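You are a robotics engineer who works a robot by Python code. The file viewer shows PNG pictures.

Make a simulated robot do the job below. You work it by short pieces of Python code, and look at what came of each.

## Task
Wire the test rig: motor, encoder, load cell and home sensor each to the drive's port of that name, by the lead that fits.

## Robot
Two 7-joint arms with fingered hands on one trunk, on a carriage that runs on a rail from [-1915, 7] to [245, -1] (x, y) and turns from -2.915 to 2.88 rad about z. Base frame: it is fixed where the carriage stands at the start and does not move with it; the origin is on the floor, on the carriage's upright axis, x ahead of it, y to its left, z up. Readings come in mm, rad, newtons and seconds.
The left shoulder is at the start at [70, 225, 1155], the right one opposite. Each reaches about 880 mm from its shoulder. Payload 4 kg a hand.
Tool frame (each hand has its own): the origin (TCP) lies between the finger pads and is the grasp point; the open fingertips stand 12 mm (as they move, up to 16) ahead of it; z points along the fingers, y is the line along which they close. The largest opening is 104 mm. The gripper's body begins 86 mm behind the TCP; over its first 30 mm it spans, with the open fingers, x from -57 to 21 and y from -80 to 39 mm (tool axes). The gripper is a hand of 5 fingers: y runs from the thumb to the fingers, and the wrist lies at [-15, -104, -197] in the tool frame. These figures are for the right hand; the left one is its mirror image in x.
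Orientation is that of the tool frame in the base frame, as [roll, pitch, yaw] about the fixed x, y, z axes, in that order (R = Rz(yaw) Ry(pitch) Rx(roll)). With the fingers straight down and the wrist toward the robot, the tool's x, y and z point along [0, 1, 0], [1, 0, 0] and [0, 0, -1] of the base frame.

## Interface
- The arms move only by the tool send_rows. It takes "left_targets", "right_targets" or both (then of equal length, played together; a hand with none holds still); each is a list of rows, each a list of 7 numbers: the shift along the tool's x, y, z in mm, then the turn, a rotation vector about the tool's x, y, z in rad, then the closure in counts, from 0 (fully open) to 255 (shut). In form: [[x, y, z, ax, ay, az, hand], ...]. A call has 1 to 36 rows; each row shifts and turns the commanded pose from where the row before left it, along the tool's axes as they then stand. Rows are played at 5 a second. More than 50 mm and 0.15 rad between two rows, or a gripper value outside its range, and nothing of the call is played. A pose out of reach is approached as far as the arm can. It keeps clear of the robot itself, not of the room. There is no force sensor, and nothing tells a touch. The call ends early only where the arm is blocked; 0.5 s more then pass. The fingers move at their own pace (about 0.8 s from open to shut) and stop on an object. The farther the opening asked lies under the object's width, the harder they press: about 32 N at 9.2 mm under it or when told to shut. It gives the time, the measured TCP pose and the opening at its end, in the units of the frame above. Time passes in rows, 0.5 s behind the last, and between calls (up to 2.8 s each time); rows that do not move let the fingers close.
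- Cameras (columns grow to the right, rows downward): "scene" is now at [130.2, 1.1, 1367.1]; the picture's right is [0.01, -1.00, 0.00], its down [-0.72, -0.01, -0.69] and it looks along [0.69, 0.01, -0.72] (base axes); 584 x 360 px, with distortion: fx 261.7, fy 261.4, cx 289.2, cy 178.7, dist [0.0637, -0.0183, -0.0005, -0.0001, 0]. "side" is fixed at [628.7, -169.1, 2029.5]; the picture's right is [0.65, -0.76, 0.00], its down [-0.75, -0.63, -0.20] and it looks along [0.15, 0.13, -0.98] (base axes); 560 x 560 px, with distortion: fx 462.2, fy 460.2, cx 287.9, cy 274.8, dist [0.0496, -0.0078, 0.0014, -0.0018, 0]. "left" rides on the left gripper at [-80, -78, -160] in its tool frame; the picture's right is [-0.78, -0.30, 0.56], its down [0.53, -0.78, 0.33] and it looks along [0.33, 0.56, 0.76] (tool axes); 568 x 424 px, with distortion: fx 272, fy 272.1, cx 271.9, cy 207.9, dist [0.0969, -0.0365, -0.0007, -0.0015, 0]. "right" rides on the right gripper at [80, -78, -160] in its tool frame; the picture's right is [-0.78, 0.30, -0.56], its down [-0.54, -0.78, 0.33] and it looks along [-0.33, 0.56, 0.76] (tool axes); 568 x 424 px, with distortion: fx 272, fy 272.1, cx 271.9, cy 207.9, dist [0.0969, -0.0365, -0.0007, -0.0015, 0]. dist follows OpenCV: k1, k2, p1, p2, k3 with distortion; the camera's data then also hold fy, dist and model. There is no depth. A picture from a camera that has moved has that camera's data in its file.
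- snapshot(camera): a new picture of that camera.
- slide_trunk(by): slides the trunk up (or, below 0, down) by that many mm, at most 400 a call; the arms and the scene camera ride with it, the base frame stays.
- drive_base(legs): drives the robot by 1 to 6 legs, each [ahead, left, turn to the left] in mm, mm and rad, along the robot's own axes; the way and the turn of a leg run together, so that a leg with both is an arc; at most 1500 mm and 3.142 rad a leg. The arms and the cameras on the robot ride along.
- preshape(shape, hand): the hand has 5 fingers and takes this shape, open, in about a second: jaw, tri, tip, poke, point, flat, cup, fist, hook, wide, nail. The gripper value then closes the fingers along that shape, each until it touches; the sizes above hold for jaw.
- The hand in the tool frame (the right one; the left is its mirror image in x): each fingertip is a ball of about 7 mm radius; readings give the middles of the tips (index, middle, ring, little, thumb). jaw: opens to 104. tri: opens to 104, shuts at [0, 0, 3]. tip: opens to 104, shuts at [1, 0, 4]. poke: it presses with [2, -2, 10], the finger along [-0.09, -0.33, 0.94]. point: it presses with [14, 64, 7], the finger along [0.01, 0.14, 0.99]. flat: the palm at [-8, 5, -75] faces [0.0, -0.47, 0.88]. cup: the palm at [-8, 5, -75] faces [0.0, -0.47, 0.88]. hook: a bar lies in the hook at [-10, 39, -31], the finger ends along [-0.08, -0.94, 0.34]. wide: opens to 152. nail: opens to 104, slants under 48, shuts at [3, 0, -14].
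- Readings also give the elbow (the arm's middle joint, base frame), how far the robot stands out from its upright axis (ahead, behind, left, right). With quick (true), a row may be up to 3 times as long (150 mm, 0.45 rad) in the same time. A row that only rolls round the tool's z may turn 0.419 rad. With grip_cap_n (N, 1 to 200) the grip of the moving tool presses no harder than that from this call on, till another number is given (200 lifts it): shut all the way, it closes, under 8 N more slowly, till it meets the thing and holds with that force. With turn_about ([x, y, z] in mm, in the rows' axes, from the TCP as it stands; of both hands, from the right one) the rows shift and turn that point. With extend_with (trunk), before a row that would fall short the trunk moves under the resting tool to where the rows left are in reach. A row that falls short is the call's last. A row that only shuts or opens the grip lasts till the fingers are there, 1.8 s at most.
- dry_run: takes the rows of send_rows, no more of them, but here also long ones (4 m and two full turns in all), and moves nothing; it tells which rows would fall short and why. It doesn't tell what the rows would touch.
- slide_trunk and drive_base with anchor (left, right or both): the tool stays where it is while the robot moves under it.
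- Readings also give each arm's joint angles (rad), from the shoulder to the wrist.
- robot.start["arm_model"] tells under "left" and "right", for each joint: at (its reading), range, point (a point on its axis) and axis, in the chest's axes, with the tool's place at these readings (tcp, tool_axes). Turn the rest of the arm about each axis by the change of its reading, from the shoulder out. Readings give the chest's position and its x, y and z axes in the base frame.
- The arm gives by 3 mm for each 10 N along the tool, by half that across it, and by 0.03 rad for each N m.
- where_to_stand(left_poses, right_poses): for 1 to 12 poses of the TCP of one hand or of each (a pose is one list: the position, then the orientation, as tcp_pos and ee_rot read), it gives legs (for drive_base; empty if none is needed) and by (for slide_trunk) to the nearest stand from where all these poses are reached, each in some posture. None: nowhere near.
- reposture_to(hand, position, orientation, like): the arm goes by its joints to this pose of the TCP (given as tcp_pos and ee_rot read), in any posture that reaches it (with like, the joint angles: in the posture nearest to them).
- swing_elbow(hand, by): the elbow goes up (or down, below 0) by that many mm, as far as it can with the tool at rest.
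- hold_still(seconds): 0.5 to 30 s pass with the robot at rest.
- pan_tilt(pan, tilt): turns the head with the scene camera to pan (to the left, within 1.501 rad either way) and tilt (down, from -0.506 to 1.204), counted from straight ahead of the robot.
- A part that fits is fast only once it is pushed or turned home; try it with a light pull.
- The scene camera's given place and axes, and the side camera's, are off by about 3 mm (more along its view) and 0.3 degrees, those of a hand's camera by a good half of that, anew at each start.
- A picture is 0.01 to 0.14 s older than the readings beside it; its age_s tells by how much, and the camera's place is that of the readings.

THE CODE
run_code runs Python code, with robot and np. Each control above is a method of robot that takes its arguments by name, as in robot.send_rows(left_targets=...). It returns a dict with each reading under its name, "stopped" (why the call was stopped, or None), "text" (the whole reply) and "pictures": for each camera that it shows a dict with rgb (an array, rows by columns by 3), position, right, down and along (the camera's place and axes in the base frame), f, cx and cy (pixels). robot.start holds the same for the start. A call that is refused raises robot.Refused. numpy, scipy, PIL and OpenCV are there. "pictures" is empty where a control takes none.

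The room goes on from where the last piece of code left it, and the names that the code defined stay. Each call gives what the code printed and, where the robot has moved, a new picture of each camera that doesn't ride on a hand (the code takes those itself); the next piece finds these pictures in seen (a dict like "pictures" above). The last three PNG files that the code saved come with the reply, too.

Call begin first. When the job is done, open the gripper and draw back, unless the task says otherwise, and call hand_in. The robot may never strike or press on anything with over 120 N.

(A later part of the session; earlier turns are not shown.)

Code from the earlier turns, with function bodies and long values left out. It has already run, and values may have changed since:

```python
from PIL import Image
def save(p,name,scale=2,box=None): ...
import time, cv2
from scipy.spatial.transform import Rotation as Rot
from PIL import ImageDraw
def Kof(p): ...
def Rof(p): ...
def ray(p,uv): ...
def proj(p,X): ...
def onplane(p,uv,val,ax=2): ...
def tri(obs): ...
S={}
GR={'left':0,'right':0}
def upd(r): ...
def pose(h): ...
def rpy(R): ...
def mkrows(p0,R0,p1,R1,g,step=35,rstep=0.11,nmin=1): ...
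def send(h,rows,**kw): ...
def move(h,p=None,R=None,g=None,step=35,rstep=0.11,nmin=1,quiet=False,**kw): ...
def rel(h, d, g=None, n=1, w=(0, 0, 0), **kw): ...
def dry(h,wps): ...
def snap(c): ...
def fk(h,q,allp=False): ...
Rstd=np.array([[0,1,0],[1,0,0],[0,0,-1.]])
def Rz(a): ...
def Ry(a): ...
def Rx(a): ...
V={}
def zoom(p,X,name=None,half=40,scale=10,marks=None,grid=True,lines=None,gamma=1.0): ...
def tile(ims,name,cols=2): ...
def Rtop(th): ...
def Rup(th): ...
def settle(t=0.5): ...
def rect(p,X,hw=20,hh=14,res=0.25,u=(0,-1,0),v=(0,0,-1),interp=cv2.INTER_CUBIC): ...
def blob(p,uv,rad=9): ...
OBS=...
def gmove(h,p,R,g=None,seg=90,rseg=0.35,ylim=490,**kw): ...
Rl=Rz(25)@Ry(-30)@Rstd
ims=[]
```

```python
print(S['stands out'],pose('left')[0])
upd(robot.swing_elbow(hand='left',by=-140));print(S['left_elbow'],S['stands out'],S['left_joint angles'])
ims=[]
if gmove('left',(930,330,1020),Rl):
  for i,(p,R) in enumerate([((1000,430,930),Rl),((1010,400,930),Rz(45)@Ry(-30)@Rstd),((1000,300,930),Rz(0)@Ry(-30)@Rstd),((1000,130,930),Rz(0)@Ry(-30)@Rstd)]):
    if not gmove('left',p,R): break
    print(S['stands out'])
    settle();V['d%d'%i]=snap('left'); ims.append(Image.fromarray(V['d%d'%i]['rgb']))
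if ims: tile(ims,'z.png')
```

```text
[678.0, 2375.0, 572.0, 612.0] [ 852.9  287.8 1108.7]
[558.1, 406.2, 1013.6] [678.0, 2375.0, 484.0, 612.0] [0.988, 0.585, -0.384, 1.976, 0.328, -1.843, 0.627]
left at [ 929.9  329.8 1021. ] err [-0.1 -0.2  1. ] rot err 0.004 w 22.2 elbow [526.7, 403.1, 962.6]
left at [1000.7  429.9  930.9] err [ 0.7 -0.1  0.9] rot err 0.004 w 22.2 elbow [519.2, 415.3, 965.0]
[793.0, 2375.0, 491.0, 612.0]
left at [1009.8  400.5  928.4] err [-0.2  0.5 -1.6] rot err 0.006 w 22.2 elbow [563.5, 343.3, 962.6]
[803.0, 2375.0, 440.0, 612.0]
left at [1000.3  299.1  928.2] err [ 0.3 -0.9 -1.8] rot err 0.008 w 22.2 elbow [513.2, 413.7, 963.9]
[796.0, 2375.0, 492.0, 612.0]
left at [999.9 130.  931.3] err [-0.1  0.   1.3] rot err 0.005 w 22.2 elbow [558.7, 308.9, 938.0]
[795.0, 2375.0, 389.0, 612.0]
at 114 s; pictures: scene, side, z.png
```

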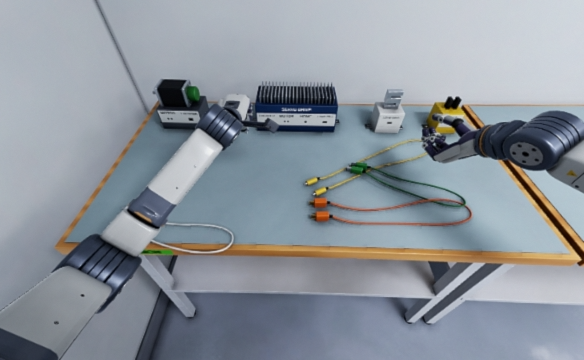

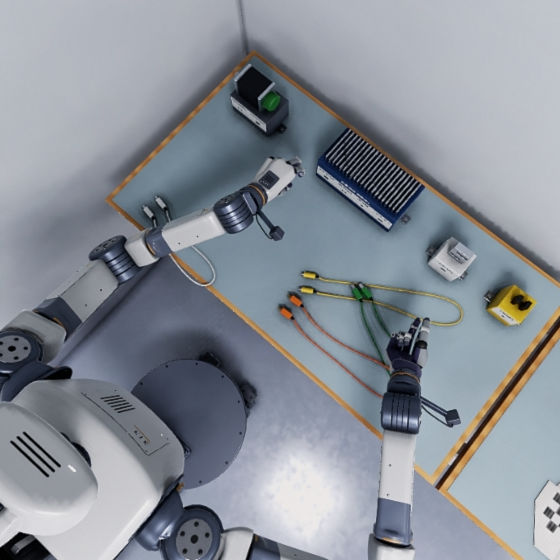

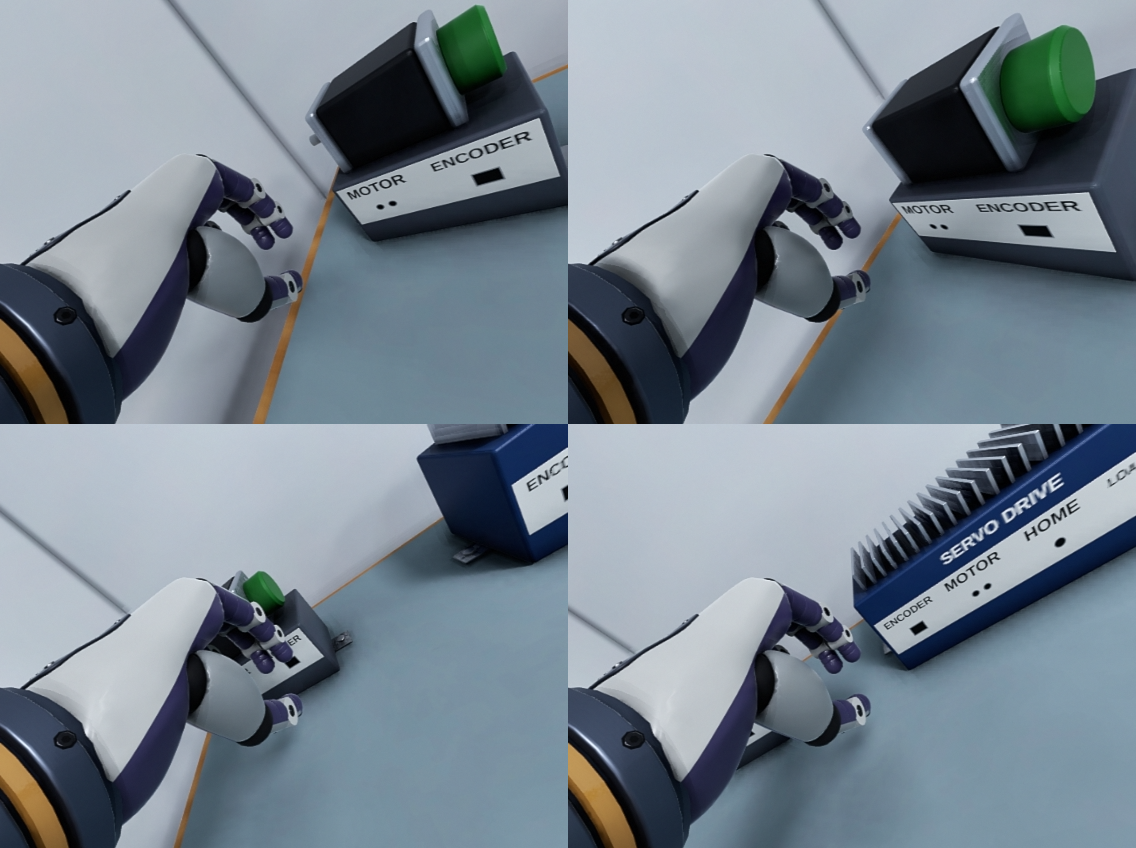

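```python
OBS['mE']={'d0':(488,176.5),'d1':(468,231),'d2':(292,238)}
OBS['mM1']={'d0':(392.5,203.5),'d1':(376,227)}
OBS['mM2']={'d0':(380,207),'d1':(365,226.5)}
for n in('mE','mM1','mM2'):
    for k in OBS[n]: OBS[n][k]=blob(V[k],OBS[n][k],rad=22 if n=='mE' and k!='d2' else 9)
OBS['dE']['d3']=blob(V['d3'],(351,204),13);OBS['dM2']['d3']=blob(V['d3'],(407.5,169.5));OBS['dM1']['d3']=blob(V['d3'],(419.5,162));OBS['dH']['d3']=blob(V['d3'],(492,118))
PORT={}
for n,o in OBS.items():
    X,res=tri([(V[k],o[k]) for k in o]);PORT[n]=X;print(n,X,dict(zip(o,res)))
move('left',(1000,200,1000))
upd(robot.drive_base(legs=[[-200,0,0]]))
Rw=Ry(-15)@Rstd
gmove('left',(770,410,915),Rw,ylim=460);print(S['stands out'])
settle();V['e0']=snap('left')
gmove('left',(760,430,915),Rz(40)@Rx(20)@Rstd,ylim=460);print(S['stands out'])
settle();V['e1']=snap('left')
tile([Image.fromarray(V[k]['rgb']) for k in('e0','e1')],'z.png')
tile([zoom(V[k],(712,385,855),half=70,scale=5) for k in('e0','e1')],'z2.png')
```

```text
dL [1068.65 -104.25  892.02] {'b3': 0.61, 'b2': 1.58, 'c2': 1.21, 'b1': 0.75, 'a2': 1.71, 'a3': 1.81}
dH [1069.32  -42.64  892.  ] {'b3': 0.48, 'c0': 0.34, 'b2': 1.87, 'c2': 3.36, 'd3': 1.21}
dM1 [1068.7    11.41  892.77] {'b3': 0.53, 'c0': 0.23, 'c1': 1.15, 'd3': 0.92}
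dM2 [1068.65   21.26  892.83] {'b3': 0.61, 'c0': 0.29, 'c1': 1.18, 'd3': 0.94}
dE [1067.97   74.87  893.61] {'c0': 0.55, 'c1': 1.27, 'b3': 0.88, 'd3': 0.83}
lc [1066.56 -304.29  891.88] {'b1': 0.91, 'c3': 1.84, 'b0': 2.09, 'a4': 1.51, 'a3': 1.74, 'a2': 0.93}
hs [1065.37 -484.26  892.29] {'b0': 1.75, 'a4': 1.75}
mE [1070.81  312.88  893.36] {'d0': 1.68, 'd1': 1.02, 'd2': 2.24}
mM1 [1071.94  372.88  891.29] {'d0': 0.62, 'd1': 0.62}
mM2 [1072.07  382.84  891.19] {'d0': 0.6, 'd1': 0.6}
left at [999.2 199.  998.9] err [-0.8 -1.  -1.1] rot err 0.000 w 22.2 elbow [567.7, 360.1, 973.0]
left at [769.5 412.5 914.6] err [-0.5  2.5 -0.4] rot err 0.003 w 22.2 elbow [313.3, 450.6, 992.4]
[774.0, 2179.0, 529.0, 612.0]
left at [760.6 428.9 915. ] err [ 0.6 -1.1  0. ] rot err 0.008 w 22.2 elbow [404.8, 363.5, 1044.6]
[777.0, 2179.0, 471.0, 612.0]
at 125 s; pictures: scene, side, z.png, z2.png
```

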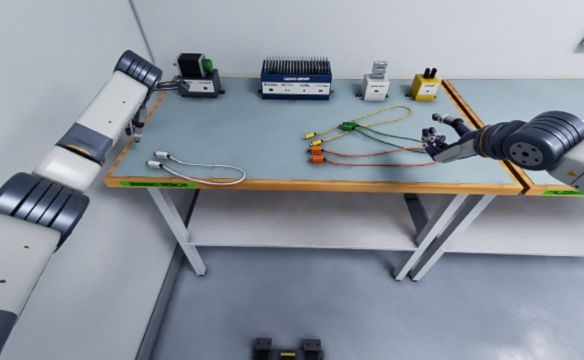

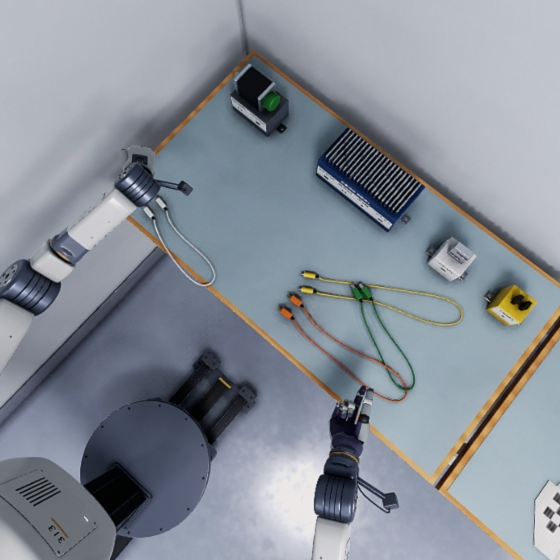

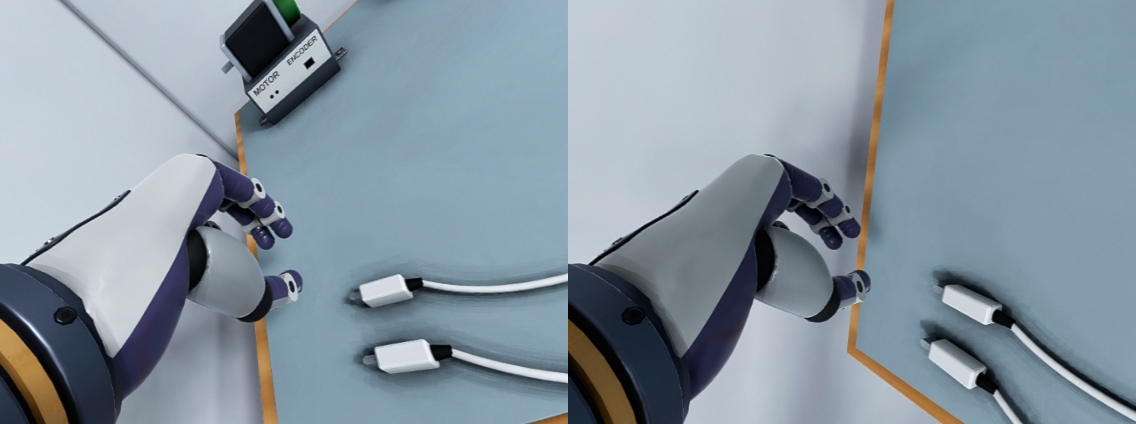

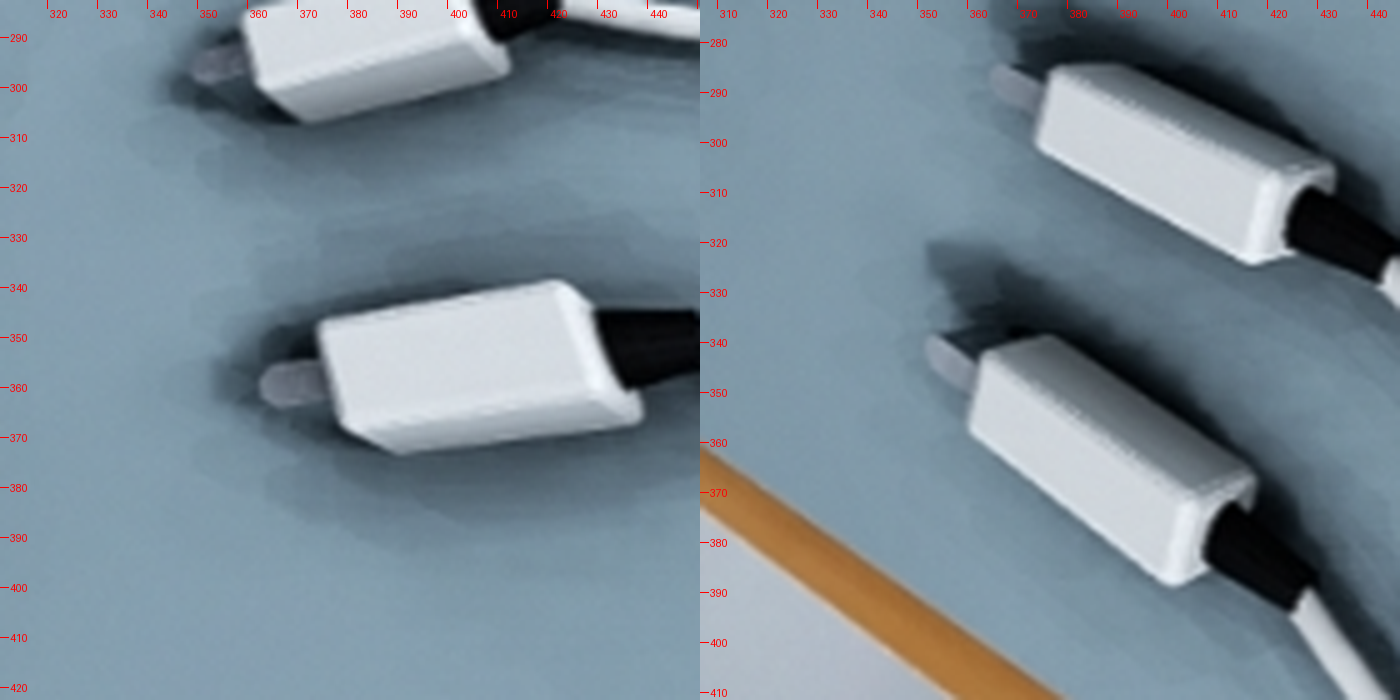

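```python
from scipy.optimize import least_squares
from scipy.ndimage import map_coordinates, gaussian_filter
from scipy.spatial import ConvexHull
_sph=np.array([[x,y,z] for x in(-1,0,1) for y in(-1,0,1) for z in(-1,0,1) if (x,y,z)!=(0,0,0)],float);_sph/=np.linalg.norm(_sph,axis=1)[:,None]
def boxpts(x0,x1,W,T,r):
    P=[]
    for sx,x in((-1,x0+r),(1,x1-r)):
        for sy in(-1,1):
            for sz in(-1,1):
                m=(_sph*[sx,sy,sz]>=0).all(1)
                P.append(np.array([x,sy*(W/2-r),sz*(T/2-r)])+r*_sph[m])
    return np.vstack(P)
def cylpts(x0,x1,D0,D1=None,r=0,y=0):
    a=np.linspace(0,2*np.pi,32,endpoint=False);D1=D0 if D1 is None else D1
    return np.vstack([np.c_[np.full(32,x),y+R*np.cos(a),R*np.sin(a)] for x,R in((x0,D0/2-r),(x0+r,D0/2),(x1-r,D1/2),(x1,D1/2-r))])
# plug frame: origin = middle of the body's front face, x to the nose, y wide way, z thin way
DIM={'o':dict(L=34,W=22,T=15,nl=14,nw=4,nt=4),'g':dict(L=30,W=17,T=14,nl=13,nw=12,nt=8),'w':dict(L=32,W=19,T=12,nl=11,nw=12,nt=5),'y':dict(L=30,W=14,T=14,nl=10,nw=6,nt=6)}
def parts(k,d=None):
    d=d or DIM[k]
    body=cylpts(-d['L'],0,d['W'],r=.8) if k=='y' else boxpts(-d['L'],0,d['W'],d['T'],1.2)
    if k=='o': nose=[cylpts(0,d['nl'],d['nw'],r=.6,y=s*5) for s in(-1,1)]
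    elif k=='y': nose=[cylpts(0,d['nl'],d['nw'],r=.6)]
    else: nose=[boxpts(0,d['nl'],d['nw'],d['nt'],.5)]
    return body,nose,cylpts(-d['L']-11,-d['L'],6,9.5)
def hull2(p,P):
    uv=proj(p,P);return uv[ConvexHull(uv).vertices]
def sdist(H,e):
    t=np.roll(H,-1,0)-H;n=np.c_[t[:,1],-t[:,0]];n/=np.linalg.norm(n,axis=1)[:,None]+1e-12
    return ((e[:,None,:]-H[None])*n[None]).sum(2).max(1)
def hsamp(H,ds=1.5):
    out=[]
    for a,b in zip(H,np.roll(H,-1,0)):
        l=np.linalg.norm(b-a)
        if l<1.2: continue
        t=(b-a)/l;n=np.array([t[1],-t[0]]);m=max(1,int(l/ds))
        for i in range(m): out.append(np.r_[a+t*l*(i+.5)/m,n])
    return np.array(out)
def cscore(k,c):
    c=np.asarray(c,float);r,g,b=c[...,0],c[...,1],c[...,2];s=r+g+b+30
    if k=='o': return (r-b)/s>0.2
    if k=='g': return (g-(r+b)/2)/s>0.1
    if k=='y': return ((r+g)/2-b)/s>0.17
    return (np.abs(r-b)/s<0.035)&(s>250)
def isfinger(c):
    r,g,b=c[...,0],c[...,1],c[...,2];return (b>g+8)&(r>g-3)&(b>r+4)&(g<110)
def edges(k,p,X,R,d=None,rng=4,mask=None):
    body,nose,boot=parts(k,d);H=hull2(p,X+body@R.T);s=hsamp(H)
    others=[hull2(p,X+q@R.T) for q in nose+[boot]]
    img=p['rgb'].astype(float);ts=np.arange(-rng-2,rng+2.01,.25);E=[]
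    for u,v,nx,ny in s:
        if not(rng+3<u<img.shape[1]-rng-3 and rng+3<v<img.shape[0]-rng-3): continue
        if any(sdist(h,np.array([[u,v]]))[0]<1.5 for h in others): continue
        if mask is not None and mask[int(round(v)),int(round(u))]: continue
        pr=np.stack([map_coordinates(img[...,c],[v+ny*ts,u+nx*ts],order=1) for c in range(3)],1)
        best=None
        for i in range(8,len(ts)-8):
            if cscore(k,pr[i-7]) and not cscore(k,pr[min(i+8,len(ts)-1)]):
                gq=np.linalg.norm(pr[i+2]-pr[i-2])
                if best is None or gq>best[0]: best=(gq,i)
        if best is None or best[0]<8: continue
        i=best[1];ci,co=pr[i-6],pr[i+6]
        if isfinger(pr[i+8]): continue
        al=((pr[i-6:i+7]-co)@(ci-co))/max(1e-6,((ci-co)**2).sum())
        t=ts[i-6]+0.25*(np.clip(al,0,1).sum()-.5)
        E.append((u+nx*t,v+ny*t))
    return np.array(E).reshape(-1,2)
def fitplug(k,pics,X,R,free=(),iters=(6,4,2,2),prior=None,shift=0,masks=None,verbose=True):
    d=dict(DIM[k]);X=np.array(X,float);pics=[dict(p) for p in pics]
    for rng in iters:
        E=[edges(k,p,X,R,d,rng,None if masks is None else masks[i]) for i,p in enumerate(pics)]
        base=[np.array(p.get('pos0',p['position'])) for p in pics]
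        def un(z):
            dd=dict(d)
            for i,f in enumerate(free): dd[f]=d[f]+z[6+i]
            Rn=R@Rot.from_rotvec(z[3:6]/20).as_matrix()
            return X+z[:3],Rn,dd,z[6+len(free):].reshape(-1,3)
        def res(z):
            Xn,Rn,dd,sh=un(z);P=Xn+parts(k,dd)[0]@Rn.T;o=[z[:6]*0.02]
            for i,(p,e) in enumerate(zip(pics,E)):
                if shift: p=dict(p,position=base[i]+sh[i]);o.append(sh[i]/shift)
                if len(e): o.append(sdist(hull2(p,P),e))
            if prior: o.append(prior(Xn,Rn))
            return np.concatenate(o)
        s=least_squares(res,np.zeros(6+len(free)+(3*len(pics) if shift else 0)),loss='soft_l1',f_scale=.4,diff_step=None,x_scale=1.0)
        X,R,d,sh=un(s.x)
        if shift:
            for i,p in enumerate(pics): p['pos0']=base[i];p['position']=base[i]+sh[i]
    if verbose: print(k,'X',X,'axis',R[:,0],'wide',R[:,1],{f:round(d[f],1) for f in free},'n',[len(e) for e in E],'med %.2f'%np.median(np.abs(s.fun)))
    return X,R,d,pics,E
def overlay(k,p,X,R,d=None,E=None,half=50,scale=7,gamma=.8,marks=None):
    body,nose,boot=parts(k,d);im=zoom(p,X-R[:,0]*12,half=half,scale=scale,gamma=gamma,marks=marks);x0,y0=im.info['o'];dr=ImageDraw.Draw(im)
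    T=lambda q:((q[0]-x0+.5)*scale,(q[1]-y0+.5)*scale)
    for q in [body]+nose:
        H=hull2(p,X+q@R.T);dr.line([T(a) for a in H]+[T(H[0])],fill=(0,255,255))
    for e in (E if E is not None else []):
        x,y=T(e);dr.ellipse([x-1.5,y-1.5,x+1.5,y+1.5],fill=(255,0,255))
    return im
def frame(a,w):
    a=np.array(a,float);a/=np.linalg.norm(a);w=np.array(w,float);w-=a*(w@a);w/=np.linalg.norm(w);return np.c_[a,w,np.cross(a,w)]
PL={}
f=tri([(V['e0'],(377.5,357)),(V['e1'],(362.5,350.5))]);b=tri([(V['e0'],(427,351)),(V['e1'],(403,380))]);print(f,b)
X0=f[0]-[0,0,9.5]
X,R,d,pp,E=fitplug('w',[V['e0'],V['e1']],X0,frame(f[0]-b[0],(0,0,1)),free=('L','W','T'),shift=1.5)
PL['wA']=(X,R);ims=[overlay('w',p,X,R,d,e) for p,e in zip(pp,E)]
f=tri([(V['a1'],(96,177)),(V['a3'],(88,192))]);b=tri([(V['a1'],(133,191)),(V['a3'],(130,223))]);print(f,b)
X,R,d,pp,E=fitplug('o',[V['a1'],V['a3']],f[0]-[0,0,11],frame(f[0]-b[0],(0,0,1)),free=('L','W','T'),shift=1.5)
PL['oB']=(X,R);ims+=[overlay('o',p,X,R,d,e) for p,e in zip(pp,E)]
tile(ims,'z.png')
```

```text
(array([707.68, 385.51, 868.33]), [1.33, 1.33]) (array([702.69, 359.24, 867.  ]), [1.63, 1.63])
w X [708.76 386.48 861.7 ] axis [0.17 0.99 0.  ] wide [-0.2   0.03  0.98] {'L': np.float64(28.6), 'W': np.float64(15.0), 'T': np.float64(11.3)} n [75, 40] med 0.10
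(array([769.84, -61.42, 864.62]), [1.33, 1.33]) (array([772.32, -90.01, 867.14]), [0.46, 0.46])
o X [770.09 -59.26 859.39] axis [-0.05  1.    0.02] wide [ 0.   -0.02  1.  ] {'L': np.float64(30.3), 'W': np.float64(22.0), 'T': np.float64(13.9)} n [60, 103] med 0.10
at 125 s; pictures: z.png
```

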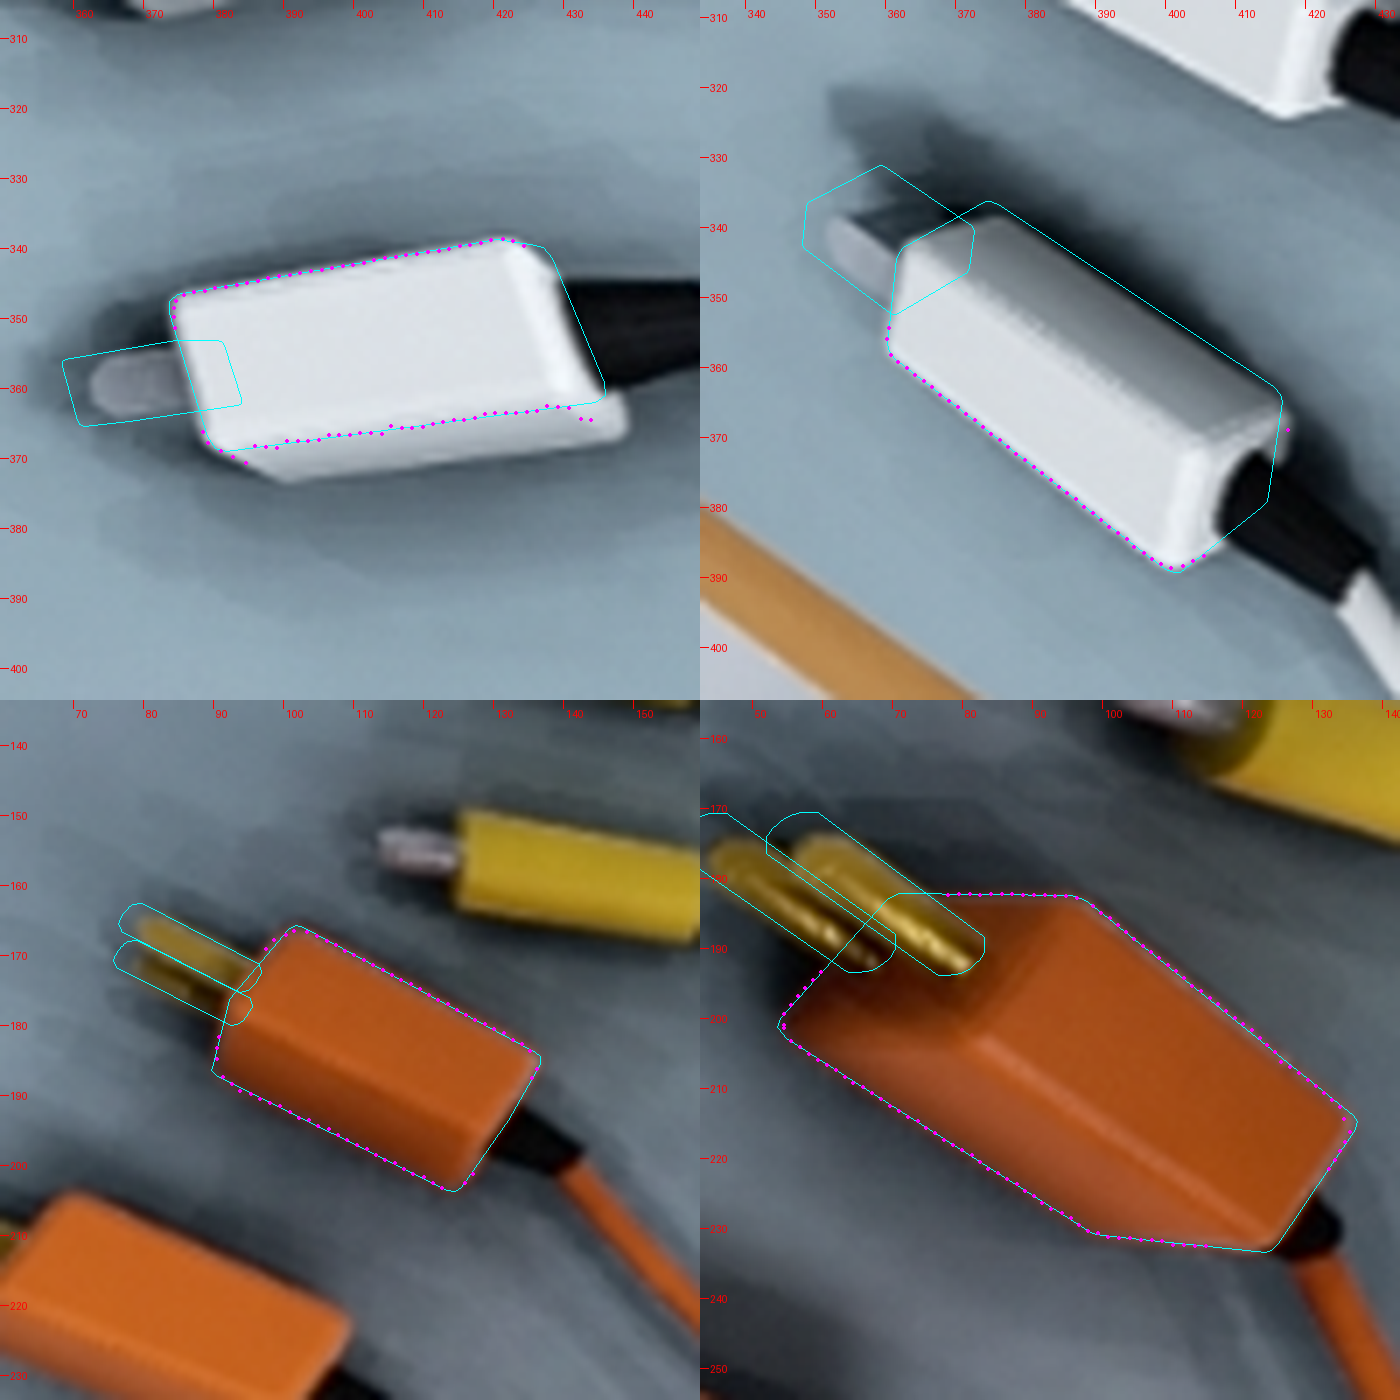

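```python
DIM['o'].update(L=30,W=22,T=14,nl=12)
def cscore(k,c):
    c=np.asarray(c,float);r,g,b=c[...,0],c[...,1],c[...,2];s=r+g+b+30
    if k=='o': return (r-b)/s>0.2
    if k=='g': return (g-(r+b)/2)/s>0.1
    if k=='y': return ((r+g)/2-b)/s>0.17
    return (np.abs(r-b)/s<0.055)&(s>230)
DIM['w'].update(L=28,W=18,T=11,nl=9)
ims=[]
X,R,d,pp,E=fitplug('w',[V['e0'],V['e1']],(708,386.5,859),frame((.17,.99,0),(0,0,1)),free=('L','W','T'),shift=1.5,iters=(4,3,2,2))
PL['wA']=(X,R);ims+=[overlay('w',p,X,R,d,e,half=45,scale=5) for p,e in zip(pp,E)]
f=tri([(V['a2'],(131,194)),(V['a4'],(101,162))]);b=tri([(V['a2'],(156,214)),(V['a4'],(129,207))]);print(f,b)
X,R,d,pp,E=fitplug('g',[V['a2'],V['a4'],V['b2']],f[0]-[0,0,8],frame(f[0]-b[0],(0,0,1)),free=('L','W','T'),shift=1.5)
PL['gA']=(X,R);ims+=[overlay('g',p,X,R,d,e,half=45,scale=5) for p,e in zip(pp,E)]
f=tri([(V['a1'],(125.5,121)),(V['a3'],(126,93))]);b=tri([(V['a1'],(160,128)),(V['a3'],(166,117))]);print(f,b)
X,R,d,pp,E=fitplug('y',[V['a1'],V['a3']],f[0],frame(f[0]-b[0],(0,0,1)),free=('L','W'),shift=1.5)
PL['yB']=(X,R);ims+=[overlay('y',p,X,R,d,e,half=45,scale=5) for p,e in zip(pp,E)]
tile(ims,'z.png',3)
ims=[]
for n,k in(('dE','c1'),('mE','d0'),('dL','b3'),('lc','b1'),('dM1','c1'),('dH','c0')):
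    X=onplane(V[k],OBS[n][k],PORT[n][0],0);a,P=rect(V[k],X,hw=15,hh=10,res=.1 if 0 else 1/15)
    im=Image.fromarray(a);dr=ImageDraw.Draw(im)
    for i in range(-14,15,2): dr.line([(225+i*15,0),(225+i*15,10 if i else 25)],fill=(255,0,0))
    for i in range(-8,9,2): dr.line([(0,150+i*15),(10 if i else 25,150+i*15)],fill=(255,0,0))
    ims.append(im)
tile(ims,'z2.png',3)
```

```text
w X [707.6  387.12 859.74] axis [ 0.17  0.99 -0.  ] wide [-0.  0.  1.] {'L': np.float64(28.8), 'W': np.float64(16.2), 'T': np.float64(11.5)} n [78, 77] med 0.07
(array([ 889.71, -168.07,  864.45]), [0.98, 0.98]) (array([ 881.14, -193.88,  869.02]), [0.81, 0.81])
g X [ 891.06 -168.43  859.  ] axis [ 0.38  0.91 -0.15] wide [0.1  0.13 0.99] {'L': np.float64(30.0), 'W': np.float64(20.3), 'T': np.float64(12.2)} n [34, 47, 82] med 0.32
(array([841.25, -44.65, 851.77]), [0.28, 0.28]) (array([856.82, -72.02, 853.43]), [0.89, 0.89])
y X [835.43 -42.01 858.52] axis [-0.5   0.87 -0.01] wide [0.07 0.05 1.  ] {'L': np.float64(30.1), 'W': np.float64(12.6)} n [40, 71] med 0.09
at 125 s; pictures: z.png, z2.png
```

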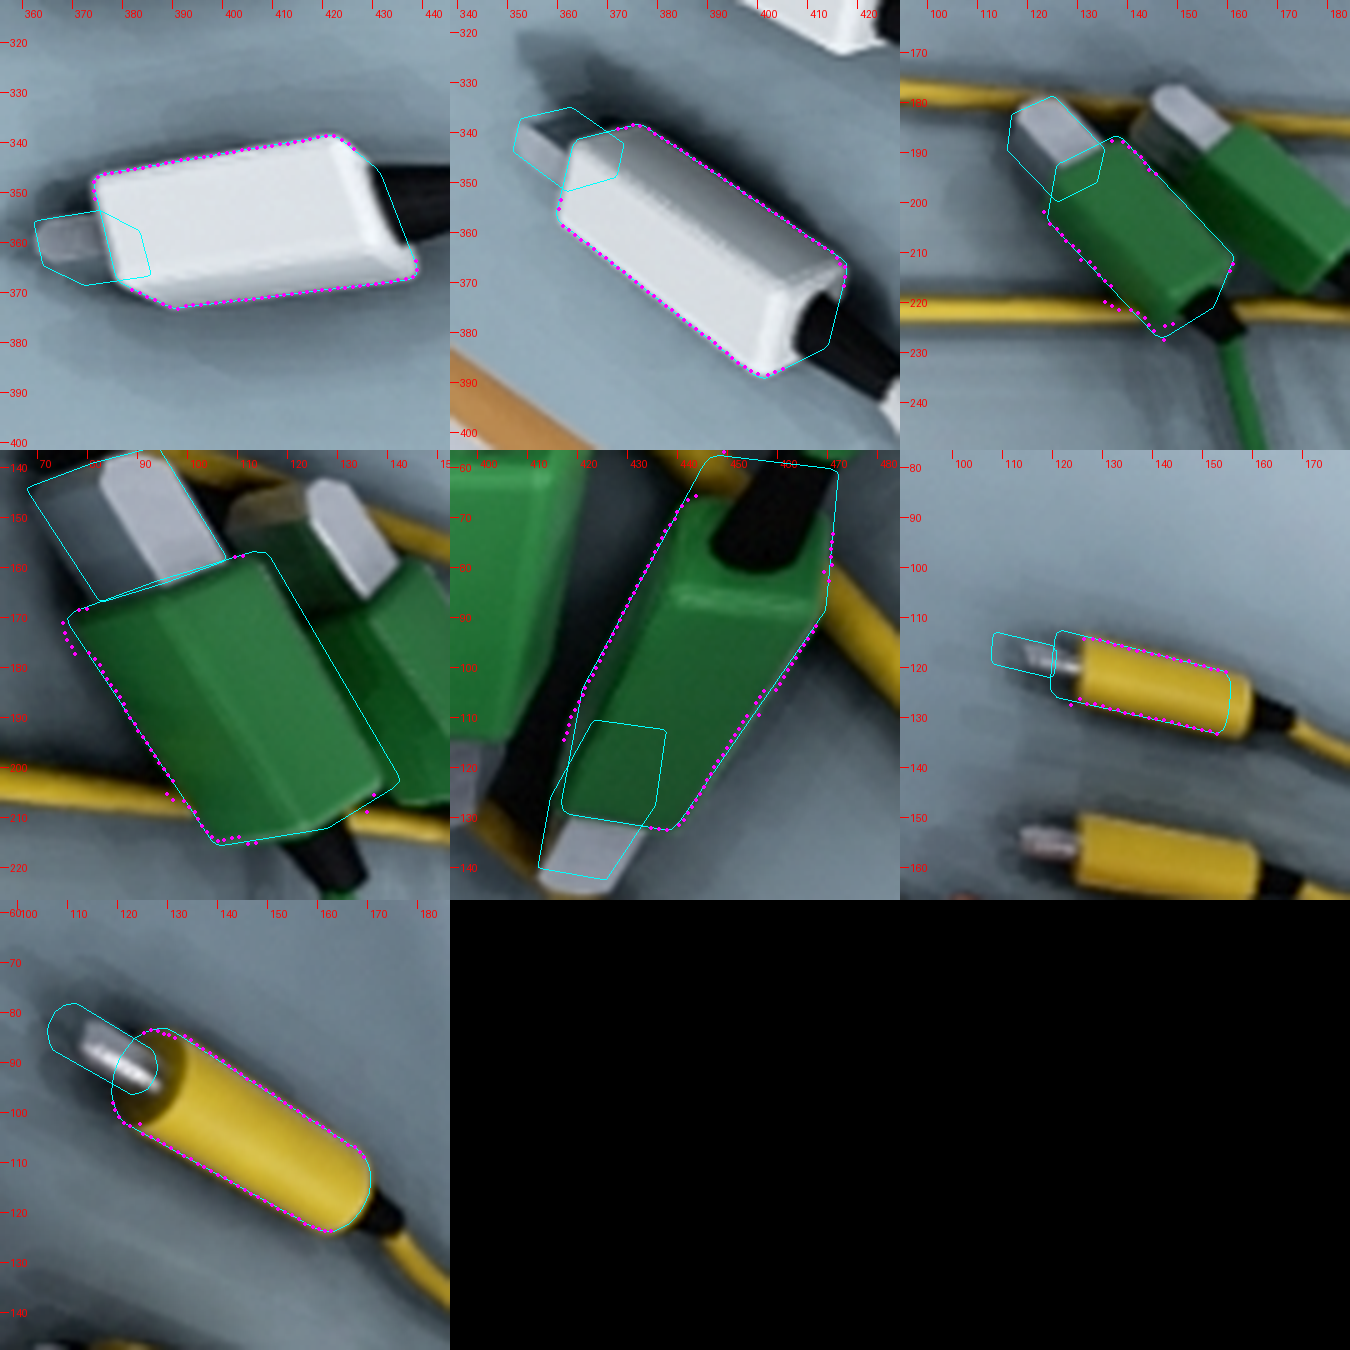

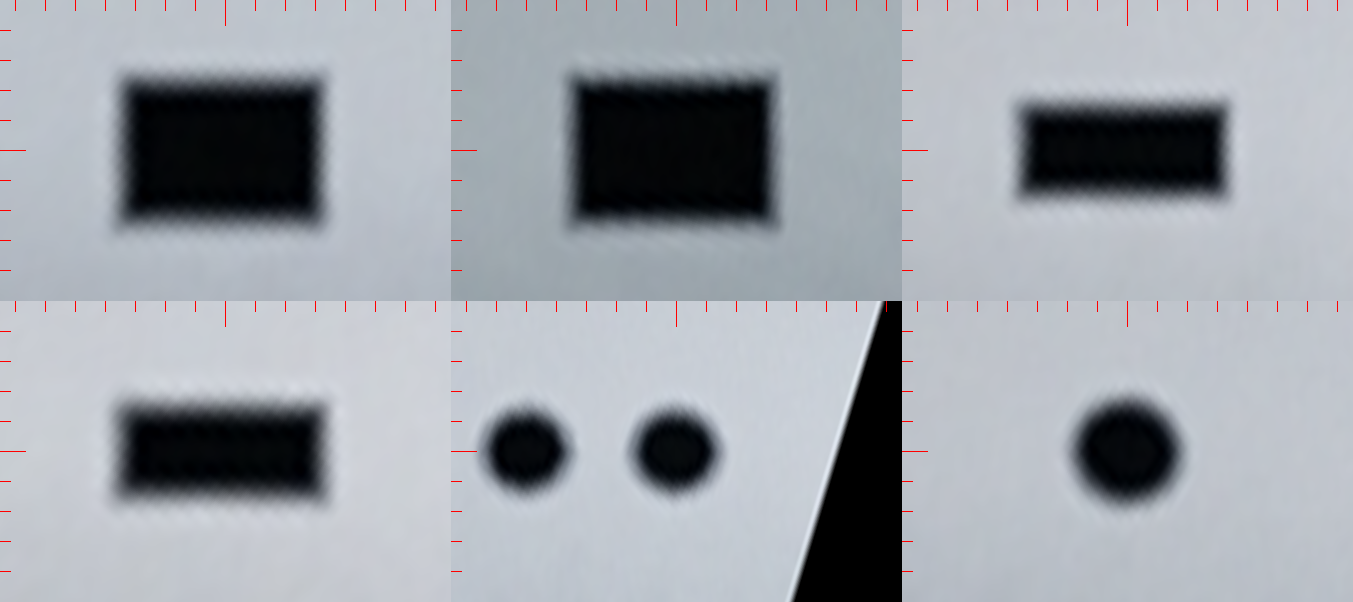

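```python
ZT=848.5
DIM['w'].update(L=28,W=16,T=11,nl=9,nt=4.5);DIM['y'].update(L=30,W=13,T=13,nl=9.5,nw=5.5);DIM['g'].update(L=28,W=17,T=13,nl=14,nw=11.7,nt=8)
gmove('left',(780,300,1020),Ry(-20)@Rstd,ylim=460)
upd(robot.drive_base(legs=[[130,0,0]]))
Ro=Rz(-70)@Ry(-30)@Rstd
gmove('left',(900,130,1000),Rz(-35)@Ry(-30)@Rstd,ylim=460)
gmove('left',(860,50,940),Ro,ylim=460);print(S['stands out'])
upd(robot.preshape(shape='tip',hand='right'));GR['right']=0
Rg=Rz(92)@Rtop(35)
gmove('right',(760,-200,1000),Rg,g=190)
gmove('right',(737,-80,920),Rg,g=190)
settle();V['f0']=snap('right');V['f1']=snap('left')
tile([Image.fromarray(V[k]['rgb']) for k in('f0','f1')],'z.png')
print(S['right_fingertips'],S['right_joint angles'])
```

```text
left at [ 779.6  301.5 1019. ] err [-0.4  1.5 -1. ] rot err 0.003 w 22.2 elbow [353.8, 417.5, 1010.6]
left at [ 900.4  129.7 1001.7] err [ 0.4 -0.3  1.7] rot err 0.007 w 22.2 elbow [495.2, 381.5, 986.2]
left at [859.3  51.4 940.2] err [-0.7  1.4  0.2] rot err 0.002 w 22.2 elbow [514.9, 330.1, 976.9]
[736.0, 2310.0, 409.0, 612.0]
right at [ 759.7 -199.4 1002.7] err [-0.3  0.6  2.7] rot err 0.005 w 24.7 elbow [408.3, -520.5, 1123.9]
right at [736.3 -80.  920.7] err [-0.7  0.   0.7] rot err 0.007 w 24.9 elbow [463.7, -480.7, 1081.3]
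[[-0.4, 20.0, 4.3], [-9.0, -3.0, -47.3], [-24.6, -7.2, -55.0], [-36.6, -8.0, -61.9], [-0.1, -20.7, 2.8]] [1.248, 0.894, -1.417, 1.965, -2.204, 0.773, -1.728]
at 146 s; pictures: scene, side, z.png
```

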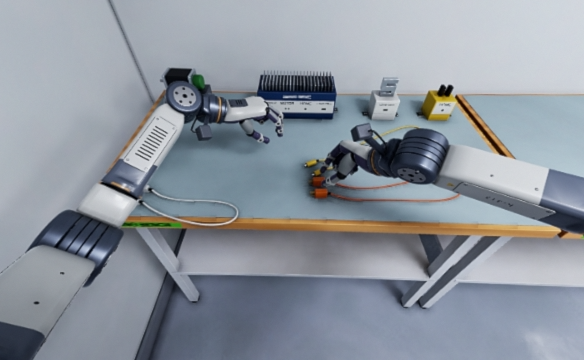

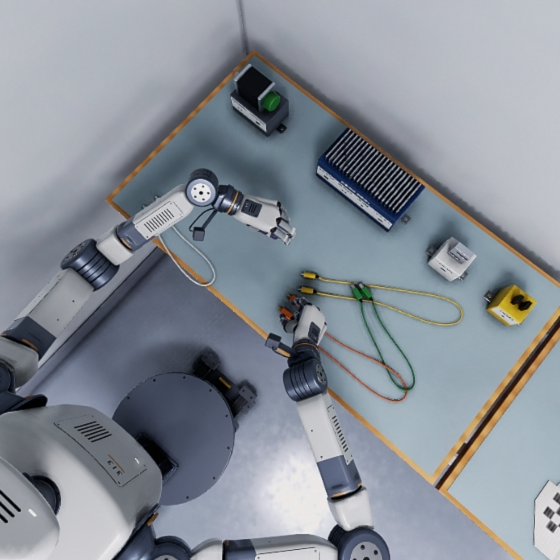

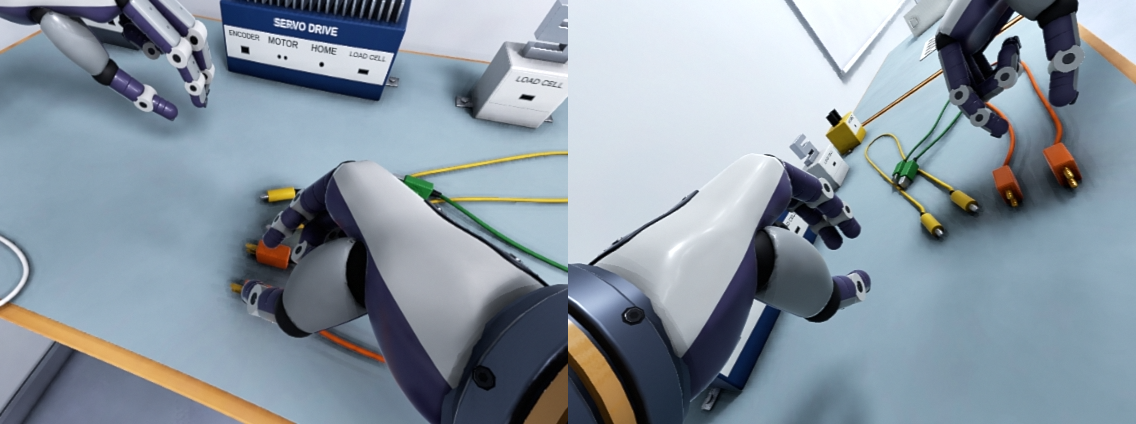

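```python
def tips(h):
    p,R=pose(h);return p+np.array(S[h+'_fingertips'])@R.T
f=tri([(V['a1'],(62,215)),(V['f1'],(501,170))]);print(f)
X,R,d,pp,E=fitplug('o',[V['a1'],V['a3'],V['f1']],(739,-59,859.5),frame((-.05,1,0),(0,0,1)),shift=1.5)
PL['oA']=(X,R);ims=[overlay('o',p,X,R,d,e,half=45,scale=5) for p,e in zip(pp,E)];print([p['position']-p['pos0'] for p in pp])
X,R,d,pp,E=fitplug('o',[V['a1'],V['a3'],V['f1']],*PL['oB'],shift=1.5)
PL['oB']=(X,R);ims+=[overlay('o',p,X,R,d,e,half=45,scale=5) for p,e in zip(pp,E)]
tile(ims,'z.png',3)
zoom(V['f1'],(450,110),'z2.png',half=110,scale=5,marks=tips('right'),gamma=.7)
```

```text
(array([728.39, -62.64, 865.02]), [0.03, 0.03])
o X [736.15 -61.53 860.87] axis [-0.05  1.    0.  ] wide [-0.02 -0.    1.  ] {} n [70, 9, 11] med 0.15
[array([5.81, 0.56, 0.98]), array([-0.42, -1.52,  0.02]), array([-0.21,  0.18, -1.16])]
o X [770.02 -59.93 860.29] axis [-0.06  1.    0.02] wide [-0.01 -0.03  1.  ] {} n [59, 104, 54] med 0.13
at 146 s; pictures: z.png, z2.png
```

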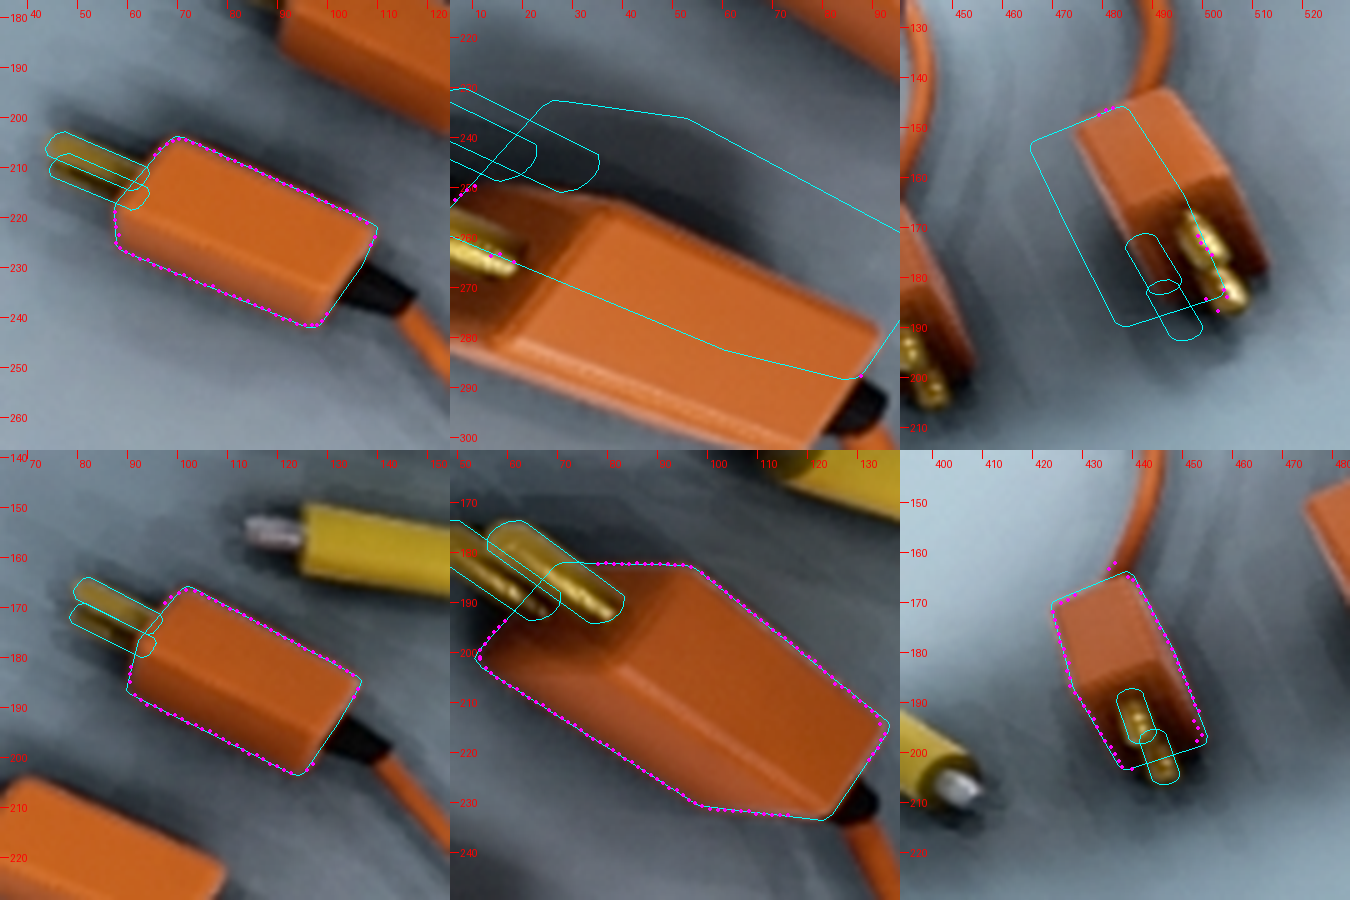

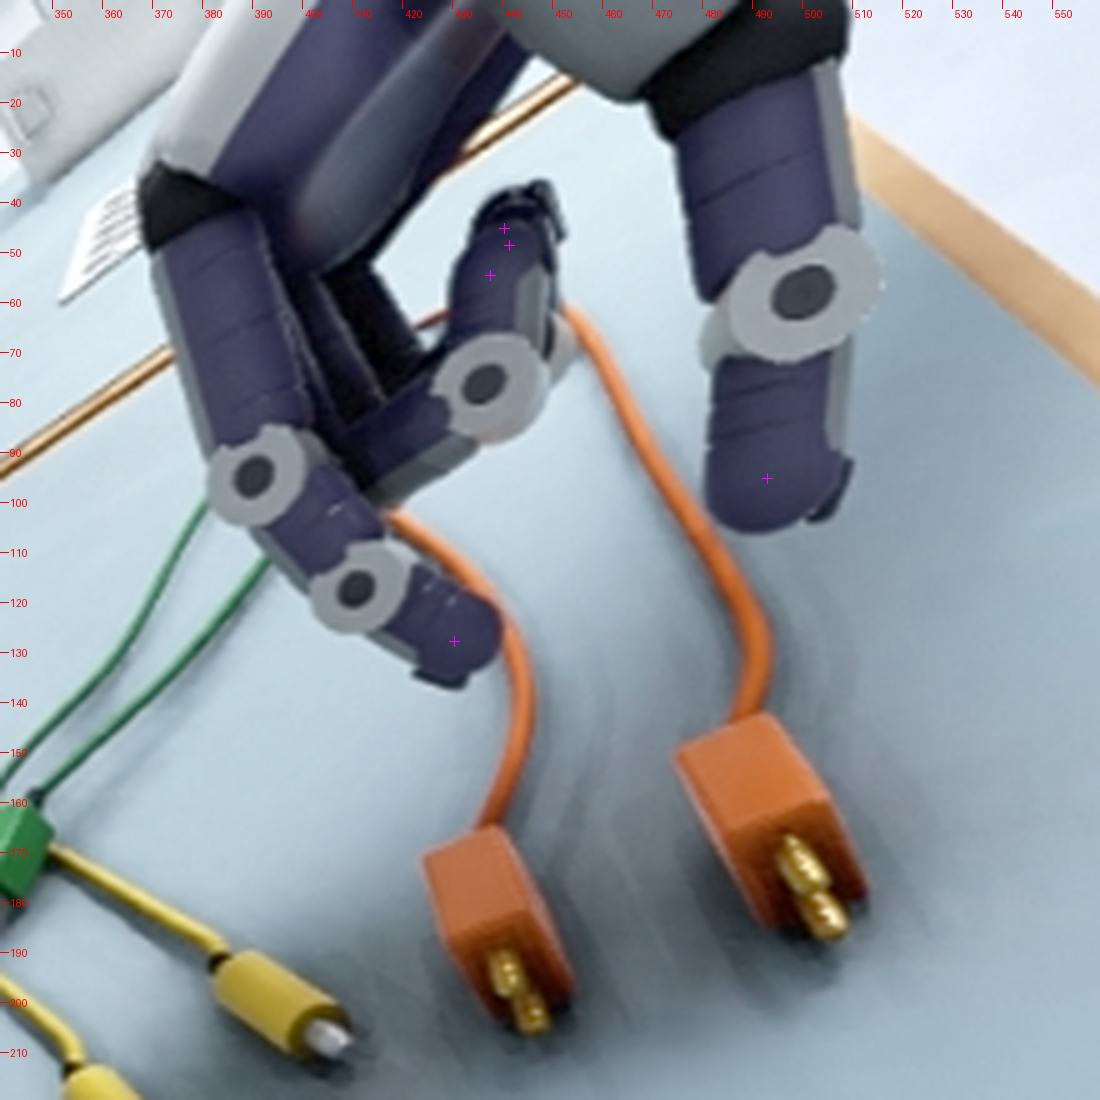

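```python
X,R,d,pp,E=fitplug('o',[V['a1'],V['a3'],V['f1']],(729.5,-61,860),frame((-.05,1,0),(0,0,1)),shift=1.5)
PL['oA']=(X,R);print([p['position']-p['pos0'] for p in pp])
CT=np.array([0,0,3.2])   # contact point in the tool frame
def grasp_pose(X,R,th,s=-16,h=None,lean=0):
    a=R[:,0];yaw=np.degrees(np.arctan2(a[1],a[0]));Rg=Rz(yaw)@Rx(lean)@Rtop(th)
    c=X+a*s
    if h is not None: c[2]=h
    return c-Rg@CT,Rg
pg,Rg=grasp_pose(X,R,35,-17,860);print(pg)
move('right',pg+[0,0,30],Rg,g=195)
settle();p=snap('left');i1=zoom(p,pg+[0,0,15],half=70,scale=5,marks=tips('right'),gamma=.7)
move('right',pg,Rg,step=10)
settle();p=snap('left');i2=zoom(p,pg+[0,0,15],half=70,scale=5,marks=tips('right'),gamma=.7)
q=snap('right');i3=zoom(q,pg,half=70,scale=5,marks=tips('right'),gamma=.7)
tile([i1,i2,i3],'z.png')
```

```text
o X [730.24 -61.99 859.27] axis [-0.05  1.    0.  ] wide [-0. -0.  1.] {} n [68, 103, 60] med 0.18
[array([-0.51, -0.12,  0.5 ]), array([ 1.71, -0.78,  0.06]), array([-0.18,  4.18, -0.65])]
[731.1  -80.81 862.62]
right at [731.5 -78.7 891.4] err [ 0.4   2.11 -1.22] rot err 0.005 w 23.7 elbow [458.2, -478.9, 1067.0]
right at [732.4 -83.5 862.2] err [ 1.3  -2.69 -0.42] rot err 0.008 w 23.4 elbow [455.0, -476.5, 1053.9]
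at 149 s; pictures: scene, side, z.png
```

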